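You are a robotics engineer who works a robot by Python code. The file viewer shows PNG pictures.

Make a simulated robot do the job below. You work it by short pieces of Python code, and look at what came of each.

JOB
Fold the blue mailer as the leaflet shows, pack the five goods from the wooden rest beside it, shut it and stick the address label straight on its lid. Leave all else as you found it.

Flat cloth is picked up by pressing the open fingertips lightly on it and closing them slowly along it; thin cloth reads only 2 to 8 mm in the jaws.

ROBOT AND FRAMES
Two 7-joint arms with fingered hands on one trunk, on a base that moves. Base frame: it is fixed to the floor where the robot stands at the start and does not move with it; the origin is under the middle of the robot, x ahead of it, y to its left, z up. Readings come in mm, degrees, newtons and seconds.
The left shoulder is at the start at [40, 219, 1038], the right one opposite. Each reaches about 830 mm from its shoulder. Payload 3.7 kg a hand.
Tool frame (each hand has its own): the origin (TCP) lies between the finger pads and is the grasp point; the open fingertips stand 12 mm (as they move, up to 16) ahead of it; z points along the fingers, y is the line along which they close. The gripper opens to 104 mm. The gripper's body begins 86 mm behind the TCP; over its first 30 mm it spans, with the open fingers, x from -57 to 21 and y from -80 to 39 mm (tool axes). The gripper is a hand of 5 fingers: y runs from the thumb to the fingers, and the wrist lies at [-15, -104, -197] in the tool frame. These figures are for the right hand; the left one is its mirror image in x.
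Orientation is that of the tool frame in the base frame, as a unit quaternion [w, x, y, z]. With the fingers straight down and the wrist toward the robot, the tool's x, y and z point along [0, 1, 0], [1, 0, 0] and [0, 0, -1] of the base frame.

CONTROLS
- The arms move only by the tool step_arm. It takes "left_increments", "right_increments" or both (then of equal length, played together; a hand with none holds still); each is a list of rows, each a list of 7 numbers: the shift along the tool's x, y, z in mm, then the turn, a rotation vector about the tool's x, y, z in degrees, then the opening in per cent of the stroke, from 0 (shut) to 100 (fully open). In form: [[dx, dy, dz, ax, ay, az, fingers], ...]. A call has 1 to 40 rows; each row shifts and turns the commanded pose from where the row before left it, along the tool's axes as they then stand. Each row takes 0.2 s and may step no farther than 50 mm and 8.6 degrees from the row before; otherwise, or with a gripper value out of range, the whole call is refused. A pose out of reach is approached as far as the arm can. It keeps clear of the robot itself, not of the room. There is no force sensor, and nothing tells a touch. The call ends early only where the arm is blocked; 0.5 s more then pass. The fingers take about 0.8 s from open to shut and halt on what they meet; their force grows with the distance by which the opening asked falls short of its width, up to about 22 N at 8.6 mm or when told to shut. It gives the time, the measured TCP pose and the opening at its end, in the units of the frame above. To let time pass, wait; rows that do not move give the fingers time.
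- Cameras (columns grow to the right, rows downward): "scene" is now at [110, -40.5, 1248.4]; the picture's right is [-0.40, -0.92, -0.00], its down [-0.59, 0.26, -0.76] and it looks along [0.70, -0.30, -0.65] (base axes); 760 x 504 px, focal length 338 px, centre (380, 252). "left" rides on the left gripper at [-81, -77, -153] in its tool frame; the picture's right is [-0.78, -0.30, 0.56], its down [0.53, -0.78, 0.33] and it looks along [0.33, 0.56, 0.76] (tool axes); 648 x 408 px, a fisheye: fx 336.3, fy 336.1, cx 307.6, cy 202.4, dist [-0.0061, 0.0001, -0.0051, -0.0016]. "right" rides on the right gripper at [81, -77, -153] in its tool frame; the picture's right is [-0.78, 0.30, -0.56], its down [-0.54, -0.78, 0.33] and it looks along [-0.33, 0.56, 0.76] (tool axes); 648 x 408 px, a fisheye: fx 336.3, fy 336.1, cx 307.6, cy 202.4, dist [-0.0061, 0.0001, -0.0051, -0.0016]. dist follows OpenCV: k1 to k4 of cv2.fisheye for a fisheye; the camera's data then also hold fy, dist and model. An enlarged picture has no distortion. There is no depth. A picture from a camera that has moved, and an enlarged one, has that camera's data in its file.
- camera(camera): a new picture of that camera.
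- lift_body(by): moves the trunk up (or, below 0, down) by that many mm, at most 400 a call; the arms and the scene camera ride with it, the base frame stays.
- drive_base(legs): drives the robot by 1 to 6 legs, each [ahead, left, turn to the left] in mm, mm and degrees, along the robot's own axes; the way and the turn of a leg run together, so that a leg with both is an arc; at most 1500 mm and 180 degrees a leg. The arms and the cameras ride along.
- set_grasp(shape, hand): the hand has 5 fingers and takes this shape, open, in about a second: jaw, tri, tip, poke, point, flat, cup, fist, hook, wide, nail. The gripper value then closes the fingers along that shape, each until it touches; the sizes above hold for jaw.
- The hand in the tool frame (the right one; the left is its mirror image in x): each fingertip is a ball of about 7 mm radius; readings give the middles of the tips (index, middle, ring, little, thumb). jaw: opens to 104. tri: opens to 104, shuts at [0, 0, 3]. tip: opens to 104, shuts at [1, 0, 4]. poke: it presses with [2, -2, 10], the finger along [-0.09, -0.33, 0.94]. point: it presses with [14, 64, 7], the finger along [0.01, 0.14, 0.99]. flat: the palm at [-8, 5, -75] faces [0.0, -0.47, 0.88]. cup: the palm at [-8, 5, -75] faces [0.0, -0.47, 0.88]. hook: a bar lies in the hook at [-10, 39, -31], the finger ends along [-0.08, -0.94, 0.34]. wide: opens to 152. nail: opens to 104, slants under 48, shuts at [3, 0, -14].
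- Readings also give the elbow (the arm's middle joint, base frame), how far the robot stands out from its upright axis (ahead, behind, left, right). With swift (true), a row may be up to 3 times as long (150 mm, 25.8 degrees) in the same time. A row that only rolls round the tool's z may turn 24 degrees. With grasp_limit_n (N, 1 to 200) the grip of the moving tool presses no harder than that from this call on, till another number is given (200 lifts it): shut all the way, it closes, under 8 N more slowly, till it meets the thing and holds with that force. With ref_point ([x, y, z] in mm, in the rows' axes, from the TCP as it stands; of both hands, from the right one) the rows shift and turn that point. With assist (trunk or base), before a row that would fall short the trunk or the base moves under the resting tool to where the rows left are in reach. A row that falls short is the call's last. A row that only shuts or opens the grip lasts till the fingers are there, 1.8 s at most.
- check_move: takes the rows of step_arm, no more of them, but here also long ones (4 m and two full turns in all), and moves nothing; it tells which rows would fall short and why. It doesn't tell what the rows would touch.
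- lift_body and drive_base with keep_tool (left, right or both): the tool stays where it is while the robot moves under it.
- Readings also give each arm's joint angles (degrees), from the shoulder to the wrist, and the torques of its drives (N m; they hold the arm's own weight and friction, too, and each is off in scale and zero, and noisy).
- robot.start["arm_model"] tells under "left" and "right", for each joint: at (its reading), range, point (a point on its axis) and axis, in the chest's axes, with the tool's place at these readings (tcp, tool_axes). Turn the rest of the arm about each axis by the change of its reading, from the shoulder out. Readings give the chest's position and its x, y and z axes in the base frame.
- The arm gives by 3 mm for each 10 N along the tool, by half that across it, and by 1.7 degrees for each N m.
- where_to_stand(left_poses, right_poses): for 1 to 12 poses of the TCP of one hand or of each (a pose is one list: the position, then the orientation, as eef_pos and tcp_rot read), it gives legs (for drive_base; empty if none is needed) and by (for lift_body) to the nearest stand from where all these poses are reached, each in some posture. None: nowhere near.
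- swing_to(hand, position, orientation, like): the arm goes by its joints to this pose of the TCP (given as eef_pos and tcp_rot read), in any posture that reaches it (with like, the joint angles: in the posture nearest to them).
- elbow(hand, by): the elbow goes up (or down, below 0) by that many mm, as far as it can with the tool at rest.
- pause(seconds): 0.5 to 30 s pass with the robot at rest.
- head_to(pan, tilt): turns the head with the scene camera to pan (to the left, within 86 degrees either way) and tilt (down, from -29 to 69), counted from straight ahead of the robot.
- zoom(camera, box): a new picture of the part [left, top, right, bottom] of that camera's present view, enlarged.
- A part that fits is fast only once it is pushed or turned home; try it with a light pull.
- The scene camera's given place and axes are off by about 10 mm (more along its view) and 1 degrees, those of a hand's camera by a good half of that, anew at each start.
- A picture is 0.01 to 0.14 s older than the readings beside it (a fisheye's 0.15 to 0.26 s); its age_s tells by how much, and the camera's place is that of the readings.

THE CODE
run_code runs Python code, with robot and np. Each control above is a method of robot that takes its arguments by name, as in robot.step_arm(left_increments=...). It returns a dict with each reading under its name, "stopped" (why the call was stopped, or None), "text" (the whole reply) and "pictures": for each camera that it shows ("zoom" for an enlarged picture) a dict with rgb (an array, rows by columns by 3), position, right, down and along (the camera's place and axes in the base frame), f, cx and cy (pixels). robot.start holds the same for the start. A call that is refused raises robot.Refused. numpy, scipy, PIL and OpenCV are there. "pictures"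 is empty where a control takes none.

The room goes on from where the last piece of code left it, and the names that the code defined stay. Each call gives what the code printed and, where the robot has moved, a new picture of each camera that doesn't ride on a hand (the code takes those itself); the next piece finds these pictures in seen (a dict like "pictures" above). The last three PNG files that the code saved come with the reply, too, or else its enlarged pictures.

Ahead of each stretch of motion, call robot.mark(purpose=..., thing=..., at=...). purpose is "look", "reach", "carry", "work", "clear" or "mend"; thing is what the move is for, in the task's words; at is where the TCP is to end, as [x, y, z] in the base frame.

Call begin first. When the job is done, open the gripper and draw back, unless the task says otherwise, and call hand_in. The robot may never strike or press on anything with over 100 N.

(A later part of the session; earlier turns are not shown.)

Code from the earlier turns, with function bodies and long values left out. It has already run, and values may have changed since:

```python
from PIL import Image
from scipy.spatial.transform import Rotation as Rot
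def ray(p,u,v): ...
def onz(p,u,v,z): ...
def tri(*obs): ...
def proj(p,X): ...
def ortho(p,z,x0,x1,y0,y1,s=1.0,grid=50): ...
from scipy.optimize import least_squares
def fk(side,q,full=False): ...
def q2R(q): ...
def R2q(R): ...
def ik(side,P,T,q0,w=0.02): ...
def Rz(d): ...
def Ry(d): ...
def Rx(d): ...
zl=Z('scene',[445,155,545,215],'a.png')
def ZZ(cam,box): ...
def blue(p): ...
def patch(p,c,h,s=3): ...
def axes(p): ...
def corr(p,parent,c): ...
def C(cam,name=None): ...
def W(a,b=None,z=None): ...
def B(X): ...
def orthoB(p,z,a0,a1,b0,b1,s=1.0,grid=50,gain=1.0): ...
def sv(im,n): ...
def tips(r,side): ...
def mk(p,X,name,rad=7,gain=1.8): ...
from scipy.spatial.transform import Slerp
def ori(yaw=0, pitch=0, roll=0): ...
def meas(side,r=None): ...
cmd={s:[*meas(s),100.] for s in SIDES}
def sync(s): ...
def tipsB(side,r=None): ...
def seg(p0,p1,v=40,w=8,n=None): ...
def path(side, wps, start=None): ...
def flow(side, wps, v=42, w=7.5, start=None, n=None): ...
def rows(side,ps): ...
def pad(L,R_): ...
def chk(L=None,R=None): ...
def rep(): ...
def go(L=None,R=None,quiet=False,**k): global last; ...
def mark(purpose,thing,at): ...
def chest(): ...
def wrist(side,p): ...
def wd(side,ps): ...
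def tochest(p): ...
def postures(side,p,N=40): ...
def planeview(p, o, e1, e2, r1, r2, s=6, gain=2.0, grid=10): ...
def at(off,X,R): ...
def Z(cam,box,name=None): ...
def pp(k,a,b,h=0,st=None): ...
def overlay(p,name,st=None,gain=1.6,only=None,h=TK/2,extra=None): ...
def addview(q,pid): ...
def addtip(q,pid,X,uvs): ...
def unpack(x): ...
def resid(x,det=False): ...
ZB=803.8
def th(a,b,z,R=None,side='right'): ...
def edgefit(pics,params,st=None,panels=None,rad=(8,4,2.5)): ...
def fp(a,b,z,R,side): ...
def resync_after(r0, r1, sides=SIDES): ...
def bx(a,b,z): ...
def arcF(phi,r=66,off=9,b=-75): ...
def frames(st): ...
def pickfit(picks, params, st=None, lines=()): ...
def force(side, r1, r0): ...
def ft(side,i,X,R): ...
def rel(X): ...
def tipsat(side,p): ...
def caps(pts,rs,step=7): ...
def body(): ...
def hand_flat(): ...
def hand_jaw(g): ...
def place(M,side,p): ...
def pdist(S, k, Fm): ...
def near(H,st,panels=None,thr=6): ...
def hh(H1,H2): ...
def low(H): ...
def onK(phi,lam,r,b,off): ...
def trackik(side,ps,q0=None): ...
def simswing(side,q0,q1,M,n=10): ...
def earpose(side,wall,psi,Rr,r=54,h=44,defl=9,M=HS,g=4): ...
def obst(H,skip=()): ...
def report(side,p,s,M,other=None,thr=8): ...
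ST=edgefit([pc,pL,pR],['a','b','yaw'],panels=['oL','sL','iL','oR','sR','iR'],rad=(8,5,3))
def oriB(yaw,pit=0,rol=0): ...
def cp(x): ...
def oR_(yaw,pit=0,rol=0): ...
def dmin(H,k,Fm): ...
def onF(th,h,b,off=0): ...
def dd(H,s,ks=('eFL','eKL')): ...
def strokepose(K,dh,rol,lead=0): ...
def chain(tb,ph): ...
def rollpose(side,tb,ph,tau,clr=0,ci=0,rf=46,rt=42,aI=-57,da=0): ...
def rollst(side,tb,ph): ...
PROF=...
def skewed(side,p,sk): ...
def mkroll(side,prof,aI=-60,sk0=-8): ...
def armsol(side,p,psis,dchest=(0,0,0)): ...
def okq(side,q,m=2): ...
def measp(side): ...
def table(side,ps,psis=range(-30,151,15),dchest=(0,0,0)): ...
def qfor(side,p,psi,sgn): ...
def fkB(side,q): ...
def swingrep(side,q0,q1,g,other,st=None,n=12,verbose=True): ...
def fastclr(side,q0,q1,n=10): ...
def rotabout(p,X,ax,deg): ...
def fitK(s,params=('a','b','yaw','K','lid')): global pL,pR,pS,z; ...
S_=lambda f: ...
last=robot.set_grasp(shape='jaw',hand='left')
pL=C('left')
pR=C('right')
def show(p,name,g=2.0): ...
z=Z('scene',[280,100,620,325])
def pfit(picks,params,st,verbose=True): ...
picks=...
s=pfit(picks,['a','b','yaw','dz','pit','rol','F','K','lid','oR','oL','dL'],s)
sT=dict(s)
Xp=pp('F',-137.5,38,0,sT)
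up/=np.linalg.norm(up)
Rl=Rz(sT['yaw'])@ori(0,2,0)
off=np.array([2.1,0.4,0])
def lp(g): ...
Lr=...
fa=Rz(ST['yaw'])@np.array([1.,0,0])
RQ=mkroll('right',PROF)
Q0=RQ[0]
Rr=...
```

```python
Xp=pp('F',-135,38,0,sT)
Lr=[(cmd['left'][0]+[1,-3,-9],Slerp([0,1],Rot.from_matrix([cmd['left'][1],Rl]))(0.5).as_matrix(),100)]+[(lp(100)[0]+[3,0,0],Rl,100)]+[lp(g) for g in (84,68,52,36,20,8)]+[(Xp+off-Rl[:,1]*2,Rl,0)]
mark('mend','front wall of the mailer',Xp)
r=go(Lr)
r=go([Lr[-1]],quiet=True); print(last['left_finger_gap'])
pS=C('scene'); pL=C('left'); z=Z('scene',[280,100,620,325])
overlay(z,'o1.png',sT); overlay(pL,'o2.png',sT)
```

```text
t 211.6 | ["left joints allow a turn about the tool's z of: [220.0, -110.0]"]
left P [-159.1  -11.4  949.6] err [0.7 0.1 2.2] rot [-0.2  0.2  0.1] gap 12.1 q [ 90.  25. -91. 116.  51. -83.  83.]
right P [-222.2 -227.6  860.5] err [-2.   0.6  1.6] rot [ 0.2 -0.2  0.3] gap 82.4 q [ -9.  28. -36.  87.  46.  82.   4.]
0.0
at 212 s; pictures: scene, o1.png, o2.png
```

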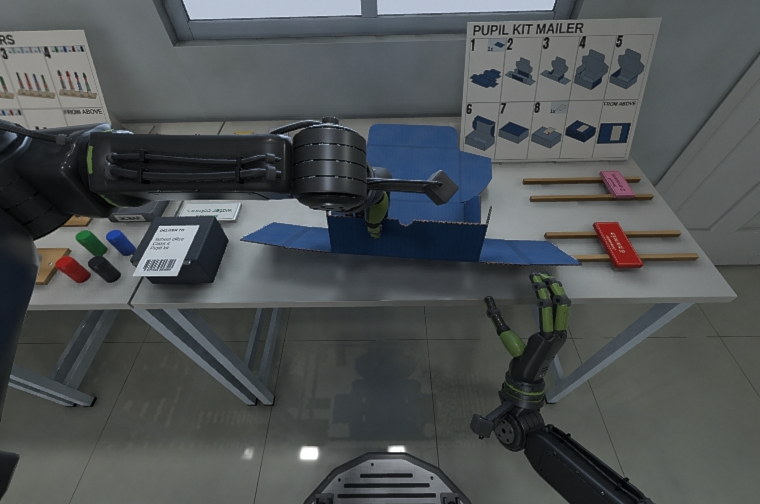

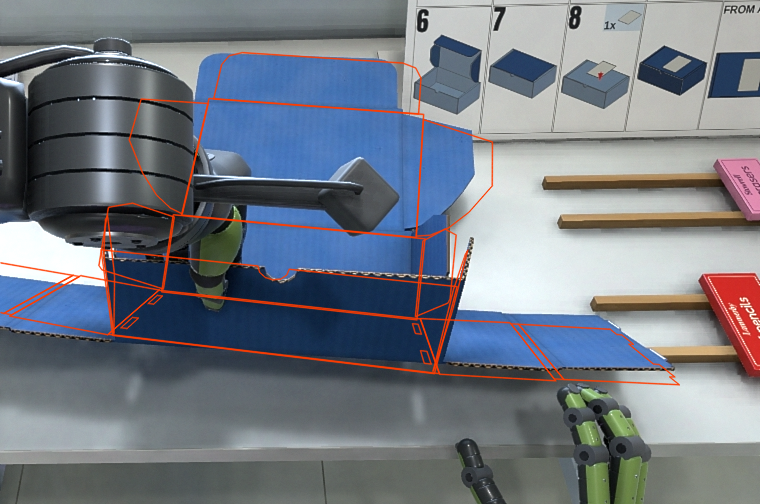

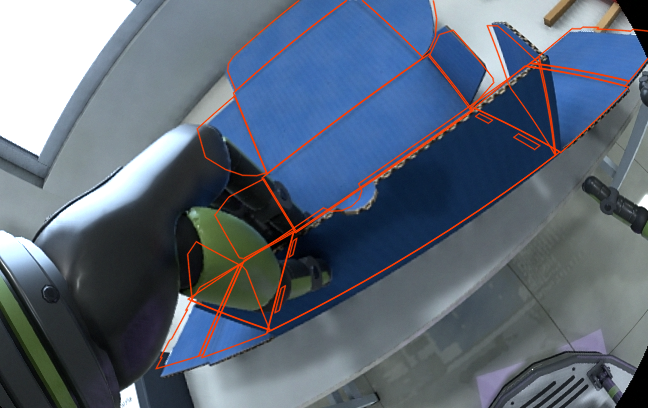

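```python
def tiltst(p,F,ac,bc,yaw):
    s=dict(ST); f_=Rz(yaw)@np.array([1.,0,0]); c=np.array([ac,bc,0])+f_*79.2*(1-np.cos(np.radians(p)))
    s.update(a=c[0],b=c[1],yaw=yaw,pit=p,dz=79.2*np.sin(np.radians(p)),F=F,rol=0); return s
Pn=cmd['left'][0].copy()
s0=tiltst(35,66,-127,-56,-7); X0=pp('F',-135,38,0,s0); d0=Pn-X0; print(X0,d0)
Lw=[]
for p_,f in ((29,.2),(22,.4),(15,.6),(9,.8),(4,1),(0,1)):
    s1=tiltst(p_,67,-127-9*f,-56,-7-6*f)
    Lw.append((pp('F',-135,38,0,s1)+d0*(1-f)+np.array([0,0,-2])*f,Rz(-10.6-6*f)@ori(0,2+6*f,0),0))
Lw2=[]
for F_,ac,pr_,pi_ in ((70,-134,1.5,5),(75,-132,3.5,2),(81,-130,5,0),(86,-129,5.5,0),(91,-128,5.5,0)):
    s1=tiltst(0,F_,ac,-56,-13); Lw2.append((pp('F',-135,38,0,s1)+[0,0,-2-pr_],Rz(-16.6)@ori(0,pi_,0),0))
print([p[0].round(0) for p in Lw+Lw2]); print([np.round(wd('left',[p]))[0] for p in Lw+Lw2])
mark('clear','right side wall of the mailer',Rr[-1][0])
r=go(None,Rr,quiet=True)
mark('mend','front wall of the mailer',Lw[-1][0])
r=go(Lw)
pS=C('scene'); pL=C('left'); z=Z('scene',[230,60,630,360])
s=tiltst(0,67,-136,-56,-13); s.update(K=66)
overlay(z,'o1.png',s); overlay(pL,'o2.png',s)
```

```text
[-161.9  -13.4  947.9] [ 2.1  2.  -0.5]
[array([-175.,   -9.,  934.]), array([-191.,   -6.,  916.]), array([-205.,   -3.,  897.]), array([-215.,    0.,  879.]), array([-222.,    3.,  864.]), array([-226.,    4.,  852.]), array([-221.,    3.,  851.]), array([-215.,    2.,  851.]), array([-207.,    1.,  850.]), array([-201.,   -0.,  850.]), array([-196.,   -1.,  851.])]
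[np.float64(341.0), np.float64(324.0), np.float64(310.0), np.float64(301.0), np.float64(295.0), np.float64(297.0), np.float64(307.0), np.float64(320.0), np.float64(332.0), np.float64(337.0), np.float64(342.0)]
t 216.6 | ["left joints allow a turn about the tool's z of: [70.0, -80.0]"]
left P [-226.9    3.2  856.8] err [-1.1 -0.6  5.2] rot [-0.2 -0.3 -0.3] gap 0.0 q [  78.   29. -104.  130.   23.  -82.   94.]
right P [-243.9 -243.3  777.2] err [-2.3 -0.1  1.4] rot [-0.2 -0.1  0.4] gap 80.1 q [-13.   8. -34.  85.  76.  86.  32.]
at 217 s; pictures: scene, o1.png, o2.png
```

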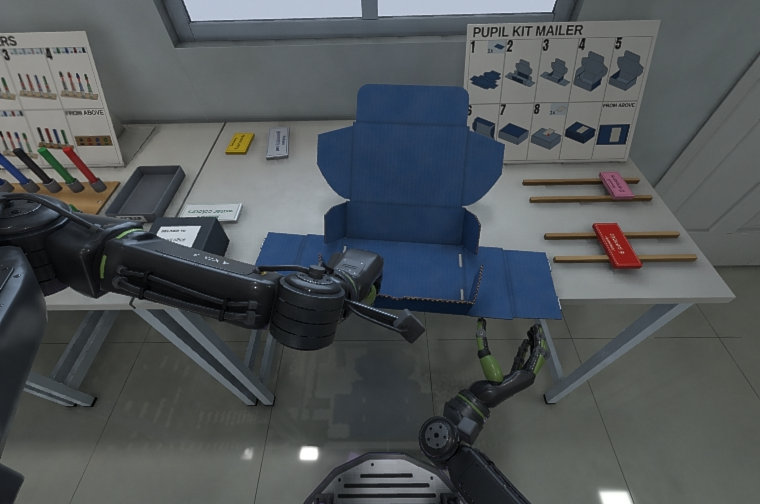

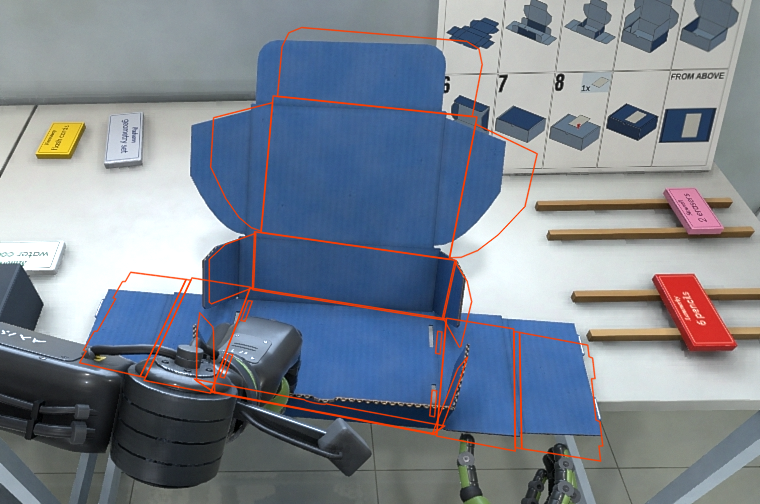

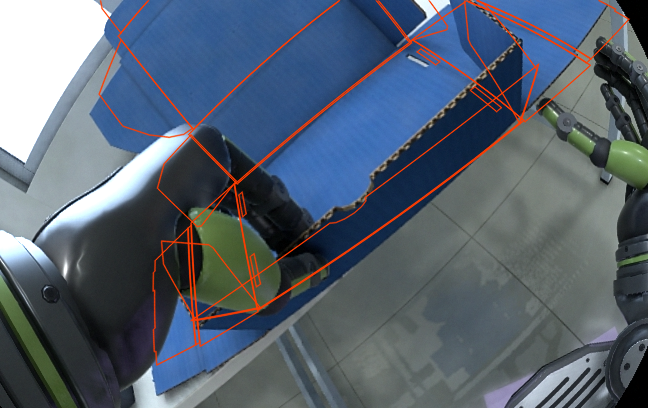

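```python
s.update(a=-141,b=-52,yaw=-7.5,F=80,K=57,lid=-9,eKL=66,dL=15,pit=0,dz=0)
pR=C('right')
for rad in ((12,7,3),(5,3,2)):
    s=edgefit([pS,pL,z],['a','b','yaw','F','K','lid','eKL','eKR','eFR'],st=s,rad=rad)
overlay(z,'o1.png',s); overlay(pL,'o2.png',s); overlay(pR,'o3.png',s)
S_old=dict(ST); ST.update(s); print(rel(meas('left')[0]),[rel(t).round(1) for t in tipsB('right')])
```

```text
{'a': -139.5, 'b': -50.9, 'yaw': -6.3, 'F': 74.2, 'K': 56.1, 'lid': -7.3, 'eKL': 69.7, 'eKR': 76.4, 'eFR': 77.4} [214, 111, 256] res 0.59
{'a': -139.7, 'b': -51.0, 'yaw': -6.3, 'F': 74.9, 'K': 55.8, 'lid': -7.0, 'eKL': 69.7, 'eKR': 76.5, 'eFR': 76.5} [197, 101, 250] res 0.54
[-92.6  44.2 856.8] [array([ -81.1, -248.7,  782.4]), array([ -77.3, -249.7,  766.3]), array([ -76.2, -249.3,  748.6]), array([ -85.9, -246. ,  732.3]), array([ -78.7, -154.6,  778.8])]
at 217 s; pictures: o1.png, o2.png, o3.png
```

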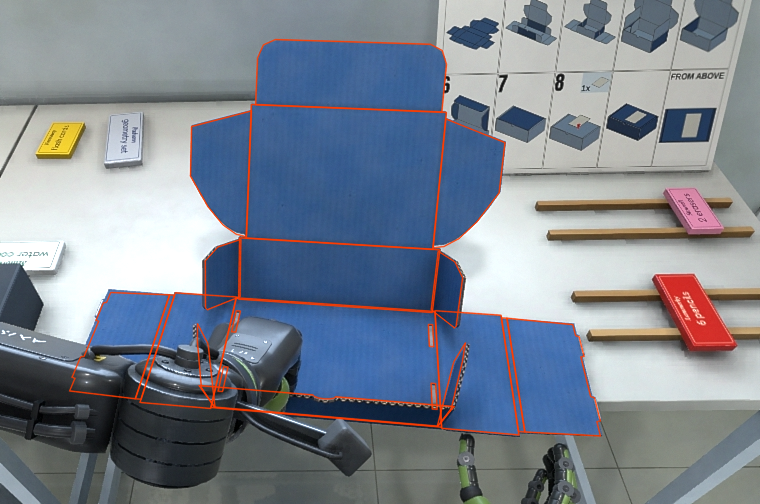

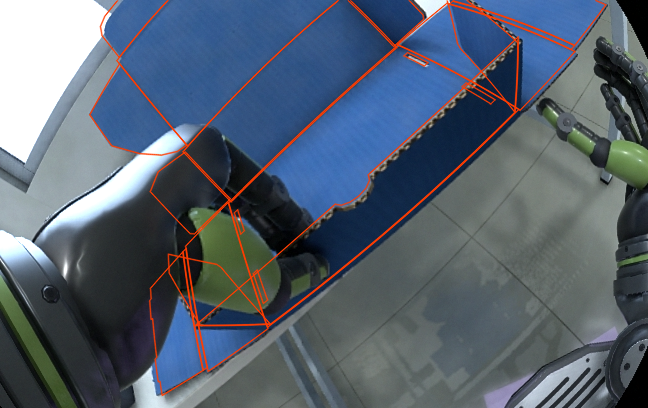

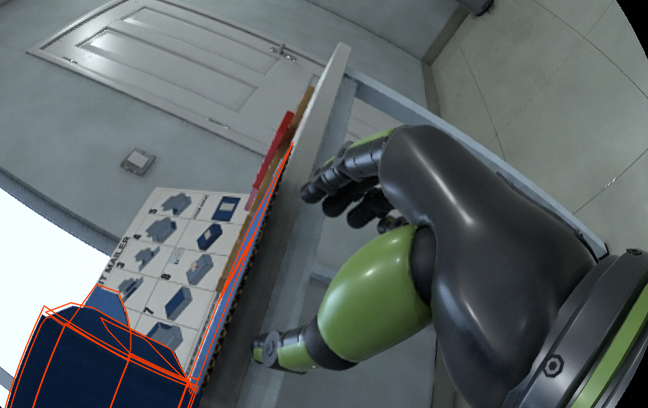

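```python
fa=Rz(ST['yaw'])@np.array([1.,0,0]); fb=Rz(ST['yaw'])@np.array([0,1.,0])
P0=cmd['left'][0].copy()
Lr=[(P0+fa*d+[0,0,dz],Rz(yw)@ori(0,pi_,0),0) for d,dz,yw,pi_ in ((4,0,-14.5,5),(8.5,0.3,-12.5,2),(13,0.6,-11,0),(16,0.6,-10,0))]
mark('work','front wall of the mailer',Lr[-1][0])
r=go(Lr)
pS=C('scene'); pL=C('left'); pR=C('right'); z=Z('scene',[230,60,630,360])
s=dict(ST); s.update(F=88,a=ST['a']+3)
for rad in ((8,5,3),(5,3,2)):
    s=edgefit([pS,pL,z],['a','b','yaw','F','K','lid','eKR','eFR'],st=s,rad=rad)
overlay(z,'o1.png',s); overlay(pL,'o2.png',s)
ST.update(s); print(rel(meas('left')[0]))
```

```text
t 217.8 | ["left joints allow a turn about the tool's z of: [60.0, -90.0]"]
left P [-211.9   -0.8  857.8] err [-2.  -2.8  5.6] rot [-0.3 -0.2 -0.4] gap 0.0 q [ 79.  26. -99. 123.  37. -83.  92.]
right P [-244.1 -243.5  777.4] err [-2.5 -0.3  1.6] rot [-0.2 -0.2  0.3] gap 80.1 q [-13.   8. -34.  85.  76.  86.  31.]
{'a': -139.2, 'b': -50.7, 'yaw': -6.3, 'F': 90.5, 'K': 56.5, 'lid': -7.8, 'eKR': 76.3, 'eFR': 76.7} [217, 97, 250] res 0.6
{'a': -139.2, 'b': -50.7, 'yaw': -6.3, 'F': 91.8, 'K': 56.2, 'lid': -7.5, 'eKR': 76.4, 'eFR': 75.5} [205, 87, 243] res 0.54
[-77.8  41.6 857.8]
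at 218 s; pictures: scene, o1.png, o2.png
```

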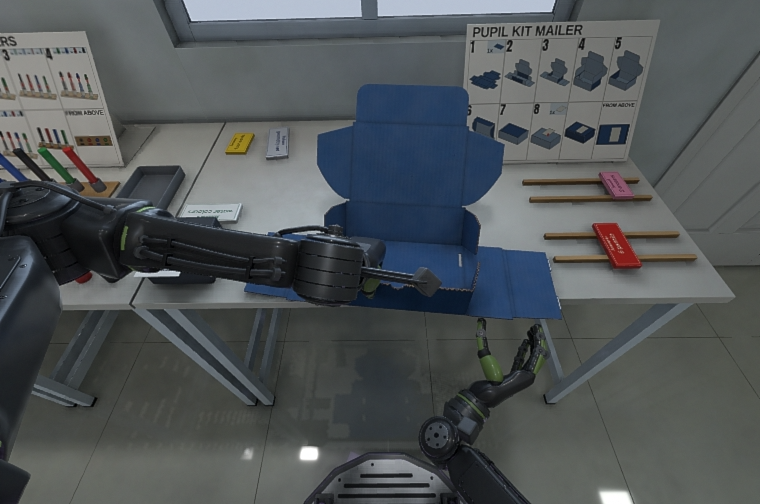

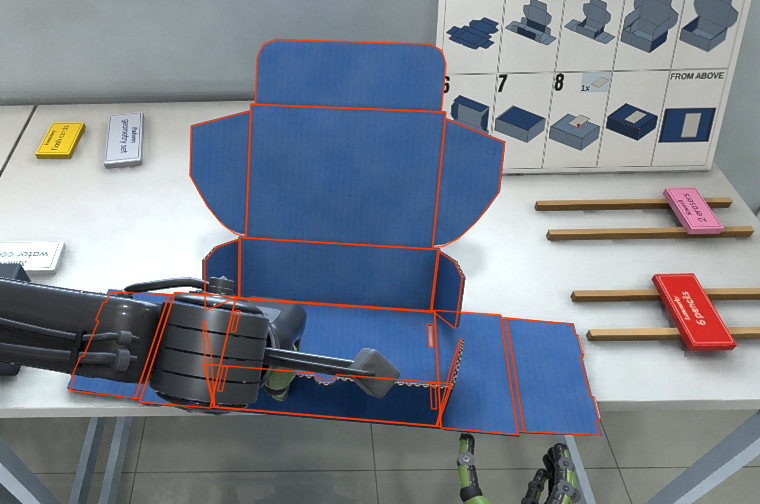

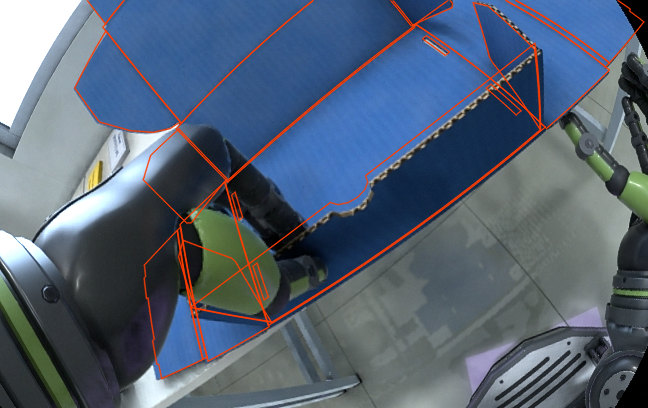

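```python
ST.update(F=90,eFR=76,eKR=76)
RQ=mkroll('right',PROF); Q0=RQ[0]
HLnow=place(hand_jaw(0),'left',measp('left'))
print([ (round(hh(place(hand_jaw(p[2]),'right',p),HLnow)[0])) for p in RQ])
print([obst(place(hand_jaw(p[2]),'right',p))[0] for p in RQ[:8]])
Rr=[((cmd['right'][0]+Q0[0]+[0,0,-8])/2,Slerp([0,1],Rot.from_matrix([cmd['right'][1],Q0[1]]))(0.5).as_matrix(),76),(Q0[0]+[0,0,-6],Q0[1],Q0[2])]
chk(None,Rr+RQ)
mark('work','right side wall of the mailer',RQ[8][0])
r=go(None,Rr+RQ[:9])
s=rollst('right',*PROF[8][:2]); 
pS=C('scene'); pL=C('left'); pR=C('right'); z=Z('scene',[230,130,630,400])
overlay(pR,'o2.png',s); overlay(z,'o1.png',s); overlay(pL,'o3.png',s)
```

```text
[170, 169, 173, 178, 184, 187, 186, 184, 182, 180, 171, 158, 147, 137, 129, 120, 106, 96, 89, 87, 88, 89, 90, 91, 92, 94, 91]
[13, 12, 11, 11, 10, 10, 11, 12]
check 29 : every row is in reach
right fingertips at the last pose, as now bent (base frame): [[412.0, -513.0, 833.0], [428.0, -516.0, 833.0], [445.0, -520.0, 837.0], [458.0, -523.0, 850.0], [395.0, -605.0, 845.0]]
t 221.2 | ["right joints allow a turn about the tool's z of: [280.0, -360.0]"]
left P [-211.2    0.8  857.6] err [-1.2 -1.2  5.4] rot [-0.2 -0.2 -0.4] gap 0.0 q [  80.   26. -100.  123.   37.  -83.   93.]
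right P [-219.7 -228.6  860.5] err [-1.9  0.5  1.6] rot [ 0.2 -0.2  0.2] gap 81.4 q [ -7.  31. -38.  86.  46.  82.  10.]
at 221 s; pictures: scene, o2.png, o1.png, o3.png
```

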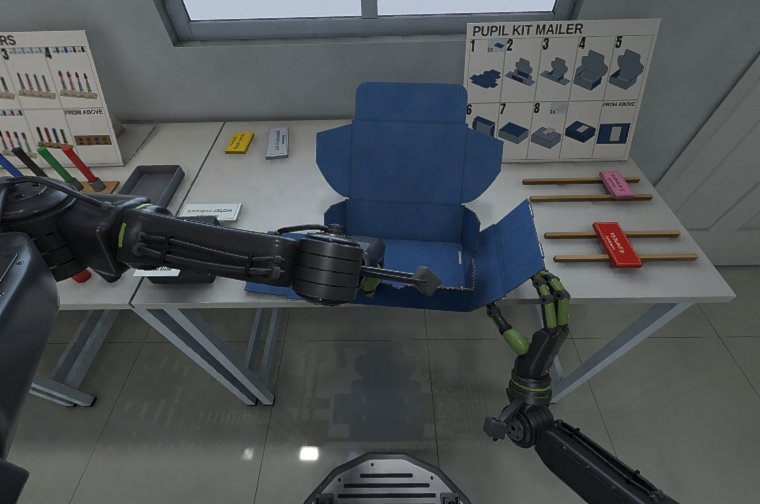

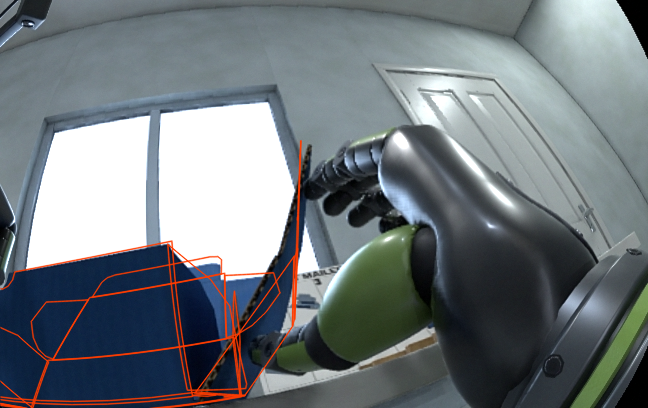

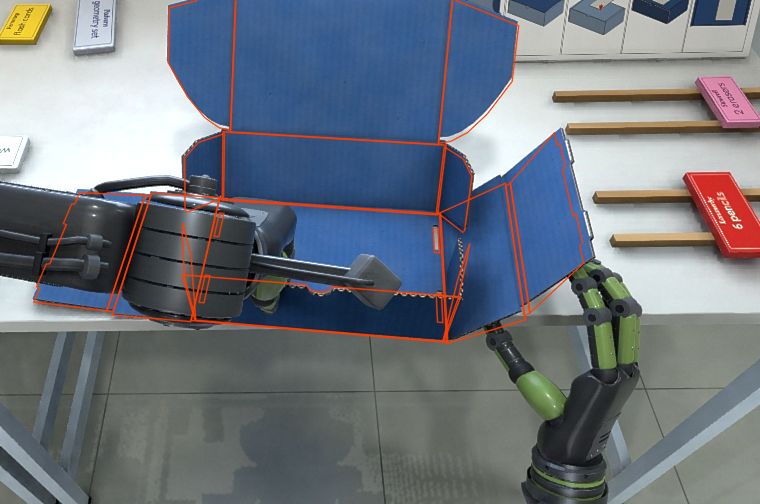

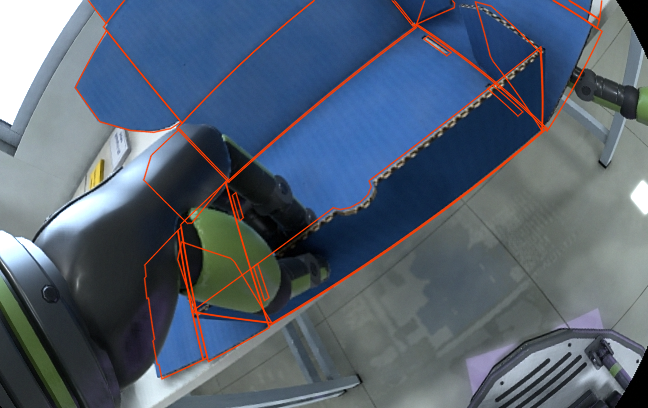

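```python
mark('work','right side wall of the mailer',RQ[16][0])
r=go(None,RQ[9:17])
s=rollst('right',*PROF[16][:2]); 
pS=C('scene'); pL=C('left'); pR=C('right'); z=Z('scene',[330,150,590,340])
overlay(pR,'o2.png',s); overlay(z,'o1.png',s); zl=Z('left',[340,0,620,180]); overlay(zl,'o3.png',s)
print([rel(t).round(1) for t in tipsB('right')])
```

```text
Traceback (most recent call last):
  File "code149", line 2, in <module>
    r=go(None,RQ[9:17])
  File "code18", line 71, in go
    last=robot.step_arm(**kw,**k)
Refused: row 7 steps farther than a row can; nothing moved
at 221 s; pictures: scene
```

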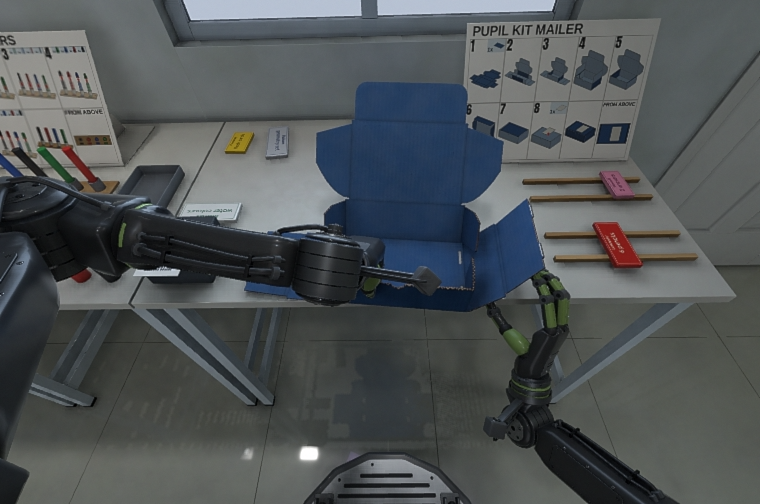

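```python
def resamp(ps,start,v=45,w=8.0,n=None):
    ps=[tuple(start)]+list(ps)
    c=[0]
    for p,q in zip(ps[:-1],ps[1:]):
        c.append(c[-1]+max(np.linalg.norm(q[0]-p[0])/v,np.degrees(Rot.from_matrix(p[1].T@q[1]).magnitude())/w,1e-3))
    n=n or int(np.ceil(c[-1]-1e-6)); t=np.linspace(0,c[-1],n+1)[1:]; t[-1]=c[-1]
    sl=Slerp(c,Rot.from_matrix([p[1] for p in ps])); Pm=np.array([p[0] for p in ps]); g=[p[2] for p in ps]
    return [(np.array([np.interp(x,c,Pm[:,i]) for i in range(3)]),sl(x).as_matrix(),float(np.interp(x,c,g))) for x in t]
print(np.abs(cmd['right'][0]-RQ[8][0]).max())
r=go(None,resamp(RQ[9:17],cmd['right']))
s=rollst('right',*PROF[16][:2]); 
pS=C('scene'); pL=C('left'); pR=C('right'); z=Z('scene',[330,150,590,340])
overlay(pR,'o2.png',s); overlay(z,'o1.png',s); zl=Z('left',[340,0,620,180]); overlay(zl,'o3.png',s)
print([rel(t).round(1) for t in tipsB('right')])
```

```text
0.0
t 223.6 | ["right joints allow a turn about the tool's z of: [60.0, -210.0]"]
left P [-210.7    0.5  857.6] err [-0.8 -1.5  5.4] rot [-0.2 -0.2 -0.4] gap 0.0 q [  80.   26. -100.  123.   37.  -83.   92.]
right P [-201.9 -160.3  880.1] err [-0.2  2.1  2.1] rot [ 0.3 -0.  -0. ] gap 73.7 q [ 15.  63. -51. 105.  17.  40.  20.]
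[array([-52.9, -90. , 916.1]), array([-39.3, -96.3, 919.9]), array([ -25.5, -107. ,  923.9]), array([ -20. , -122.8,  935.6]), array([ -48.3, -135. ,  838.6])]
at 224 s; pictures: scene, o2.png, o1.png, o3.png
```

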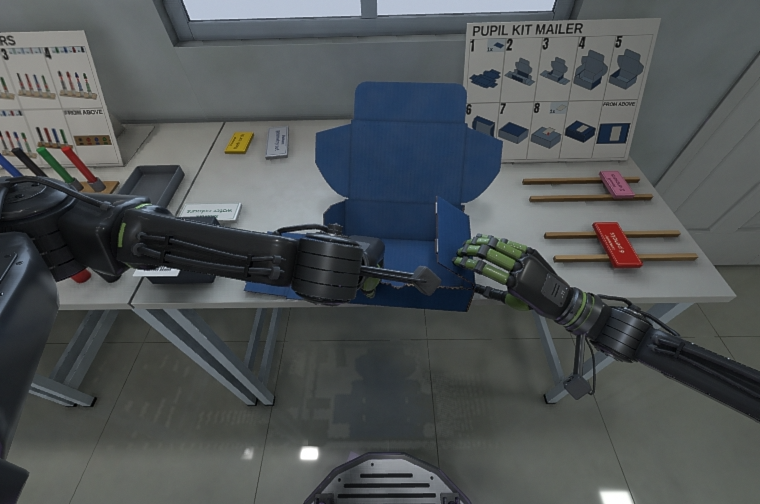

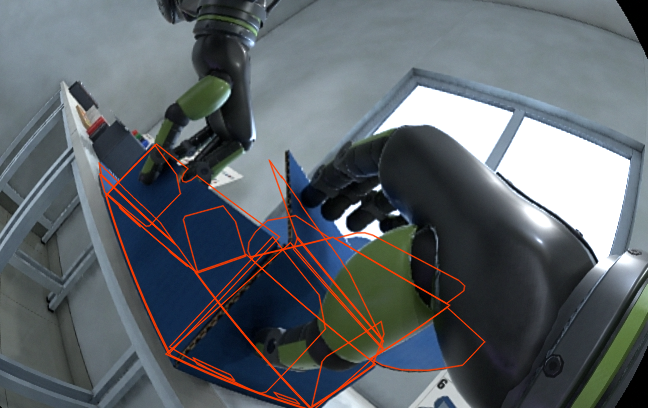

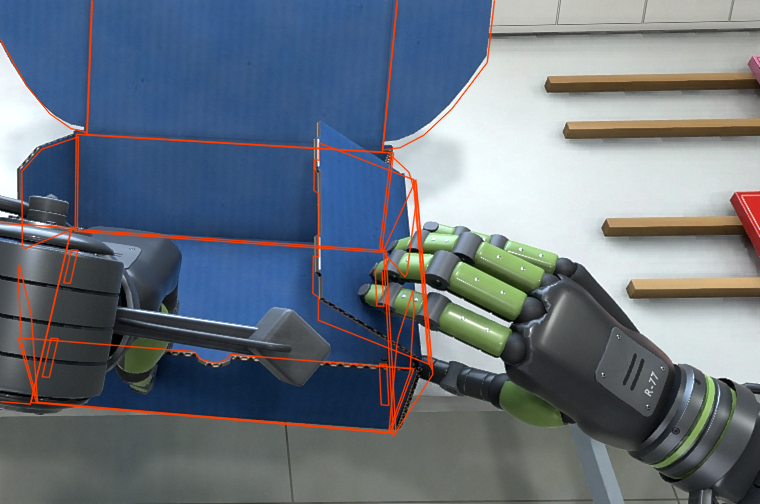

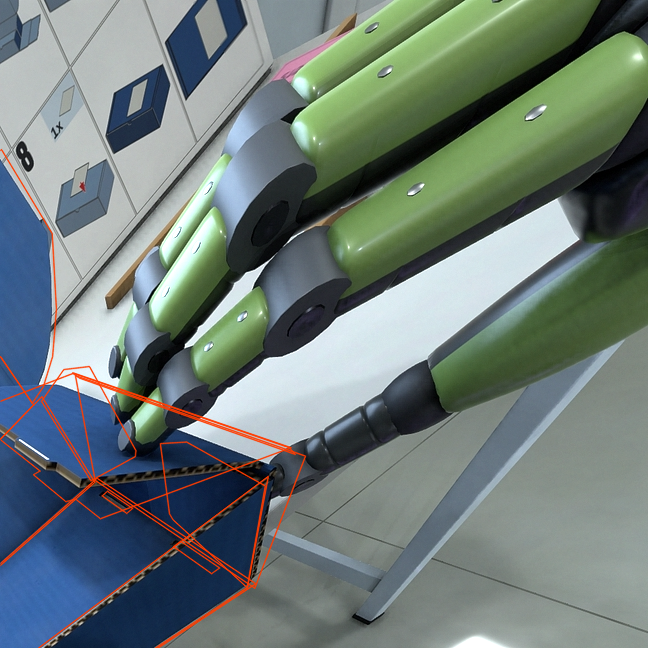

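```python
def rp(side,tb,ph,tau,**k):
    k.setdefault('aI',-60); return rollpose(side,tb,ph,tau,**k)
Rr=[rp('right',90,ph,ta,rf=43,clr=0.5) for ph,ta in ((64,65),(71,68),(78,71))]
print([rel(p[0]).round(0) for p in Rr],[round(p[2]) for p in Rr], rel(cmd['right'][0]).round(0))
mark('work','right inner panel of the mailer',Rr[-1][0])
r=go(None,resamp(Rr,cmd['right'],n=4))
s=rollst('right',90,78); 
pS=C('scene'); pL=C('left'); pR=C('right'); z=Z('scene',[370,170,550,310])
overlay(pL,'o2.png',s); overlay(z,'o1.png',s,only=['iR','K','F']); zl=Z('left',[340,0,560,150]); show(zl,'o3.png',2.2)
print([rel(t).round(1) for t in tipsB('right')])
```

```text
[array([ -49., -112.,  879.]), array([ -48., -110.,  877.]), array([ -48., -109.,  874.])] [71, 69, 67] [ -50. -118.  878.]
t 224.9 | ["right joints allow a turn about the tool's z of: [130.0, -220.0]"]
left P [-210.4   -0.1  857.4] err [-0.5 -2.1  5.2] rot [-0.2 -0.2 -0.4] gap 0.0 q [  80.   26. -100.  123.   37.  -83.   93.]
right P [-201.  -153.9  877.6] err [-2.3 -0.2  3.5] rot [0.2 0.  0.2] gap 67.1 q [ 31.  66. -63. 106.   4.  36.  40.]
[array([-53.2, -79.3, 907.4]), array([-39.3, -84.8, 908.3]), array([-24.1, -94.2, 911.5]), array([ -14.1, -107.1,  922.3]), array([ -48.9, -131.8,  844.1])]
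at 225 s; pictures: scene, o2.png, o1.png, o3.png
```

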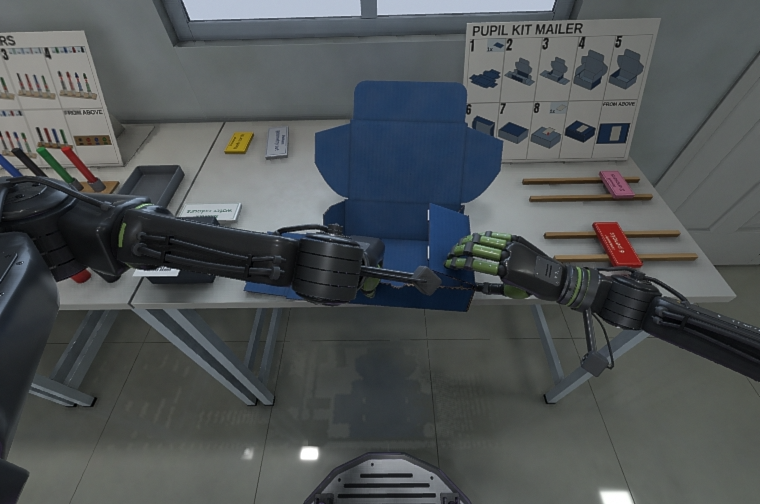

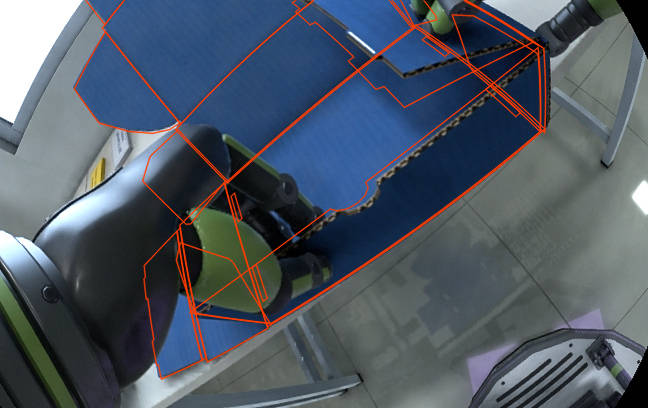

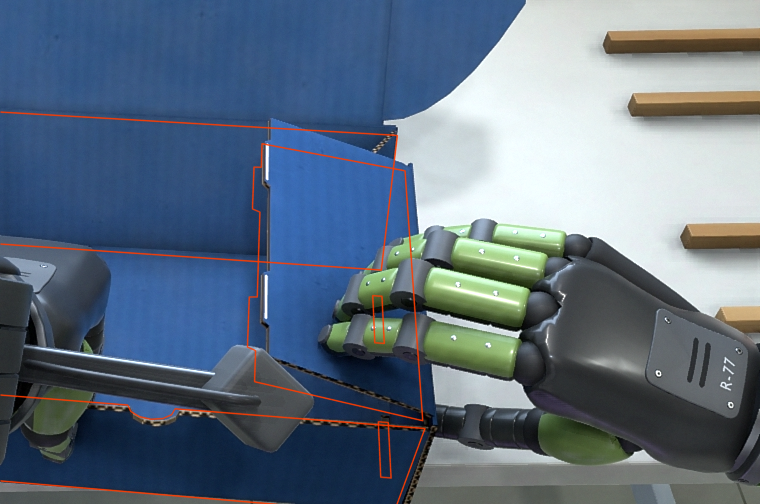

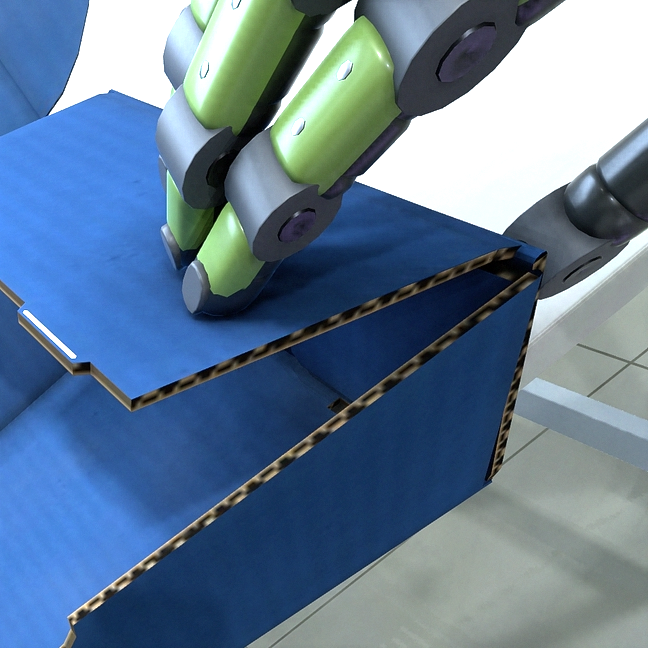

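```python
picks=[(z,'iR',73.6,-284.7,271,119),(z,'iR',-73.6,-284.7,270,359),(z,'iR',76.4,-208.5,408,164),(z,'iR',-76.4,-208.5,428,418),(z,'K',156.3,-119.9,397,128),
(zl,'iR',-73.6,-284.7,134,405),(zl,'iR',-76.4,-208.5,522,250),(zl,'F',-157.3,-120.4,536,274),(zl,'base',-79.2,-121,490,483),(zl,'iR',76.4,-208.5,112,95),(zl,'oR',-80.5,-202,546,262)]
s=rollst('right',88,72)
s=pfit(picks,['a','b','F','K','oR','sR','iR'],s)
s2=edgefit([pS,pL],['a','b','yaw','K','lid','eKL','pit','rol'],st=s,rad=(6,4,2.5))
print(last['right_fingertips'], last['right_finger_gap'])
s['eKR']=120
overlay(z,'o1.png',s); overlay(Z('scene',[230,60,630,360]),'o2.png',s2)
```

```text
{'a': -140.2, 'b': -54.5, 'F': 88.9, 'K': 42.3, 'oR': 91.1, 'sR': 41.7, 'iR': 24.3} [ 3.  2.  1.  2.  1.  3.  0.  1.  1.  3. -0. -0. -5.  0.  0. -1. -1.  2. -5. -2. -1. -0.]
{'a': -133.1, 'b': -55.2, 'yaw': -5.1, 'K': 54.3, 'lid': -10.4, 'eKL': 77.0, 'pit': -1.6, 'rol': 0.4} [64, 48] res 0.5
[[4.8, 41.9, 4.1], [-10.0, 39.3, 4.0], [-27.4, 36.0, 0.0], [-42.3, 36.6, -12.7], [-0.1, -40.2, 3.0]] 67.1
at 225 s; pictures: o1.png, o2.png
```

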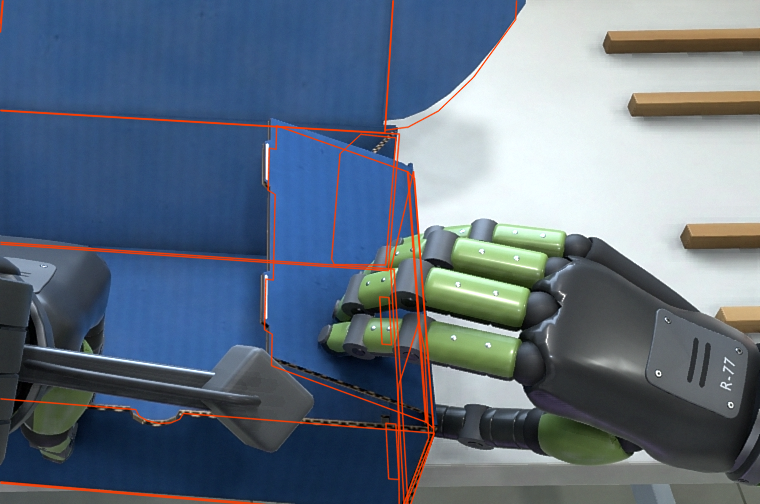

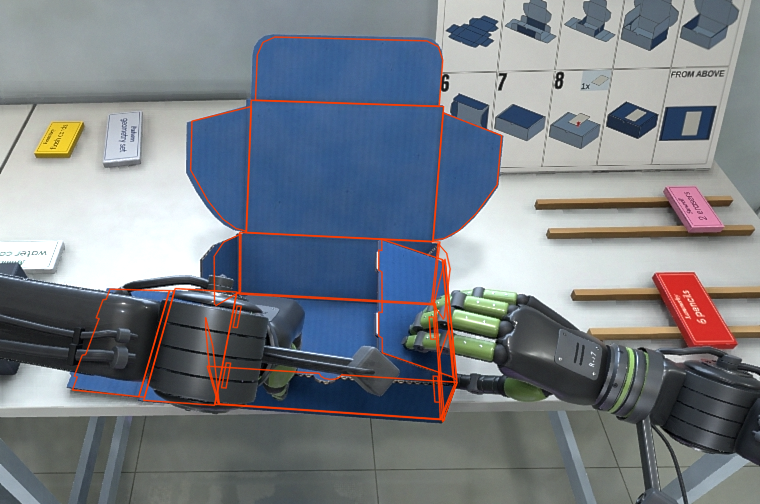

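```python
s3=edgefit([pS,pL,Z('scene',[230,60,630,360])],['a','b','yaw','K','lid','eKL'],st=dict(ST,oR=90,sR=35,iR=35,eKR=120,eFR=90),panels=['base','K','lid','tuck','dL','dR','eKL','oL','sL','iL'],rad=(8,4,2.5))
ST.update({k:s3[k] for k in ('a','b','yaw','K','lid','eKL')}); ST.update(oR=90,sR=35,iR=35,eKR=120,eFR=90,F=89,eFL=72)
fa=Rz(ST['yaw'])@np.array([1.,0,0]); fb=Rz(ST['yaw'])@np.array([0,1.,0])
def earpinch(K,eK,tilt,g,e=58,h=45,back=0,dz=0):
    s=dict(ST); s.update(K=K,eKL=eK)
    X=pp('eKL',79.2+h,119.9+e,0,s); n=pp('eKL',79.2+h,119.9+e,10,s)-X; n/=np.linalg.norm(n)
    if n@fb>0: n=-n
    zz=np.cos(np.radians(tilt))*np.array([0,0,-1.])+np.sin(np.radians(tilt))*fa; zz-=n*(zz@n); zz/=np.linalg.norm(zz)
    R=np.column_stack([np.cross(n,zz),n,zz]); return (X-zz*back+[0,0,dz],R,g),s
for K_,ti in ((56,40),(65,35),(75,29),(83,24),(90,20)):
    p,s=earpinch(K_,ST['eKL'],ti,4); H=place(hand_jaw(4),'left',p)
    print(K_,rel(p[0]).round(0),p[1][:,1].round(2),[x[:3] for x in near(H,s,thr=12)],obst(H),np.round(wd('left',[p])))
pk,s=earpinch(ST['K'],ST['eKL'],40,45); pk0,_=earpinch(ST['K'],ST['eKL'],40,45,back=48)
Pc,Rc=cmd['left'][:2]; sl=Slerp([0,1],Rot.from_matrix([Rc,pk[1]]))
print(np.degrees(Rot.from_matrix(Rc.T@pk[1]).magnitude()))
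Lw=[(Pc+[0,0,48],Rc,45),(bx(-35,85,ZB+118),sl(0.45).as_matrix(),45),pk0,pk]
Lr=flow('left',Lw,v=40,w=8.2,start=(Pc+[0,0,6],Rc,45))
for p in Lr:
    H=place(hand_jaw(p[2]),'left',p); print(rel(p[0]).round(0),[x[:3] for x in near(H,ST,thr=12)],np.round(wd('left',[p])))
chk([(Pc+[0,0,6],Rc,45)]+Lr+[earpinch(K_,ST['eKL'],ti,0)[0] for K_,ti in ((65,35),(75,29),(83,24),(90,20))])
```

```text
{'a': -133.0, 'b': -52.3, 'yaw': -5.4, 'K': 58.4, 'lid': -8.8, 'eKL': 69.6} [137, 55, 149] res 0.46
56 [ 59. 140. 870.] [-0.4 -0.9  0.2] [(0.5, 'eKL', 'index'), (0.5, 'eKL', 'middle'), (0.5, 'eKL', 'thumb'), (1.5, 'eKL', 'ring')] (49, 'disp', 'cam') [484.]
65 [ 49. 140. 866.] [-0.4 -0.9  0.1] [(0.5, 'eKL', 'index'), (0.5, 'eKL', 'middle'), (0.5, 'eKL', 'thumb'), (1.5, 'eKL', 'ring'), (9.7, 'eKL', 'little')] (53, 'table', 'index') [487.]
75 [ 38. 140. 860.] [-0.4 -0.9  0.1] [(0.5, 'eKL', 'index'), (0.5, 'eKL', 'middle'), (0.5, 'eKL', 'thumb'), (1.5, 'eKL', 'ring'), (5.7, 'eKL', 'little')] (47, 'table', 'index') [491.]
83 [ 31. 140. 854.] [-0.4 -0.9  0. ] [(0.5, 'eKL', 'index'), (0.5, 'eKL', 'middle'), (0.5, 'eKL', 'thumb'), (1.5, 'eKL', 'ring'), (2.7, 'eKL', 'little')] (40, 'table', 'index') [494.]
90 [ 25. 140. 847.] [-0.4 -0.9  0. ] [(0.5, 'eKL', 'index'), (0.5, 'eKL', 'middle'), (0.5, 'eKL', 'thumb'), (1.5, 'eKL', 'ring'), (2.3, 'eKL', 'little')] (34, 'table', 'index') [497.]
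105.30874467095248
[-82.  47. 899.] [] [321.]
[-80.  48. 907.] [] [312.]
[-74.  52. 912.] [] [305.]
[-66.  59. 917.] [] [302.]
[-56.  67. 919.] [] [303.]
[-46.  75. 921.] [] [307.]
[-37.  83. 922.] [] [314.]
[-29.  92. 922.] [] [323.]
[-22. 102. 921.] [] [334.]
[-16. 114. 920.] [] [347.]
[ -9. 126. 918.] [] [364.]
[ -1. 138. 916.] [] [384.]
[  8. 147. 913.] [] [406.]
[ 19. 154. 909.] [] [431.]
[ 33. 155. 901.] [] [455.]
[ 56. 140. 869.] [] [482.]
check 21 : every row is in reach
left fingertips at the last pose, as now bent (base frame): [[537.0, -330.0, 843.0], [551.0, -338.0, 849.0], [563.0, -345.0, 858.0], [572.0, -348.0, 874.0], [548.0, -322.0, 846.0]]
at 225 s; pictures: scene, 615_zoom.png
```

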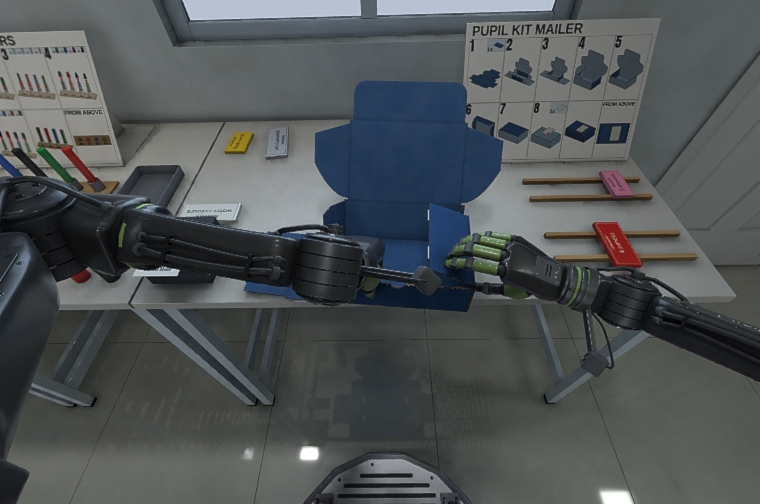

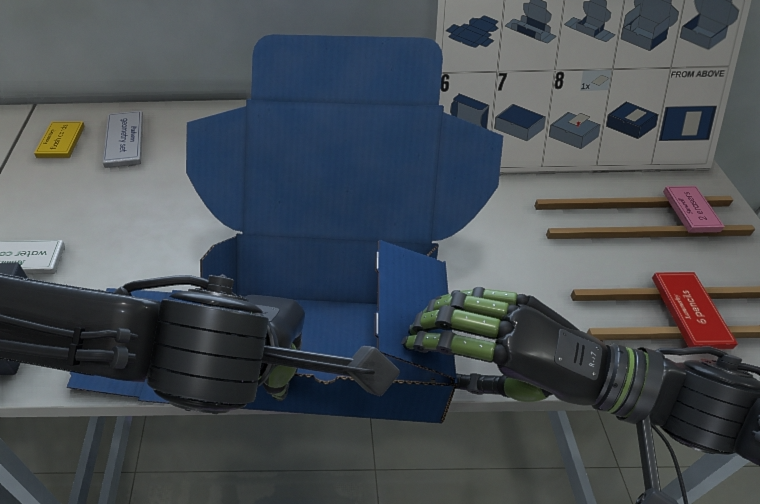

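```python
ST.update(a=-139.2,b=-50.7,yaw=-6.3)
Rr=[rp('right',90,84,73,rf=43,clr=0.5)]
ST.update(a=-138,b=-51.5,yaw=-5.8,K=57)
fa=Rz(ST['yaw'])@np.array([1.,0,0]); fb=Rz(ST['yaw'])@np.array([0,1.,0])
mark('work','right inner panel of the mailer',Rr[-1][0])
r=go(None,Rr)
pk,s=earpinch(ST['K'],ST['eKL'],40,45); pk0,_=earpinch(ST['K'],ST['eKL'],40,45,back=50)
mark('clear','front wall of the mailer',Pc+[0,0,48])
r=go([(Pc+[0,0,5]-fa*2,Rc,45),(Pc+[0,0,8]-fa*3,Rc,45)],quiet=True)
pL=C('left'); z=Z('scene',[230,60,630,360]); zl=Z('left',[340,0,560,150]); show(zl,'o3.png',2.2)
overlay(z,'o1.png',ST); overlay(pL,'o2.png',ST); rep()
```

```text
t 225.6 | ["right joints allow a turn about the tool's z of: [150.0, -230.0]"]
left P [-210.6    2.1  856. ] err [-0.7  0.1  3.8] rot [ 0.1 -0.2  0.1] gap 0.0 q [  80.   26. -100.  123.   37.  -83.   93.]
right P [-199.7 -152.9  876.1] err [-1.7 -0.3  4.1] rot [ 0.5 -0.2  0.3] gap 65.3 q [ 35.  66. -66. 105.  -0.  35.  45.]
left P [-213.6    0.9  861. ] err [-0.7 -1.4  0.8] rot [-0.3  0.  -0.3] gap 39.6 q [ 81.  27. -99. 124.  38. -84.  93.]
right P [-198.8 -150.8  875.8] err [-0.8  1.7  3.8] rot [ 0.5 -0.   0.4] gap 67.8 q [ 35.  66. -66. 106.  -1.  35.  45.]
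at 227 s; pictures: scene, o3.png, o1.png, o2.png
```

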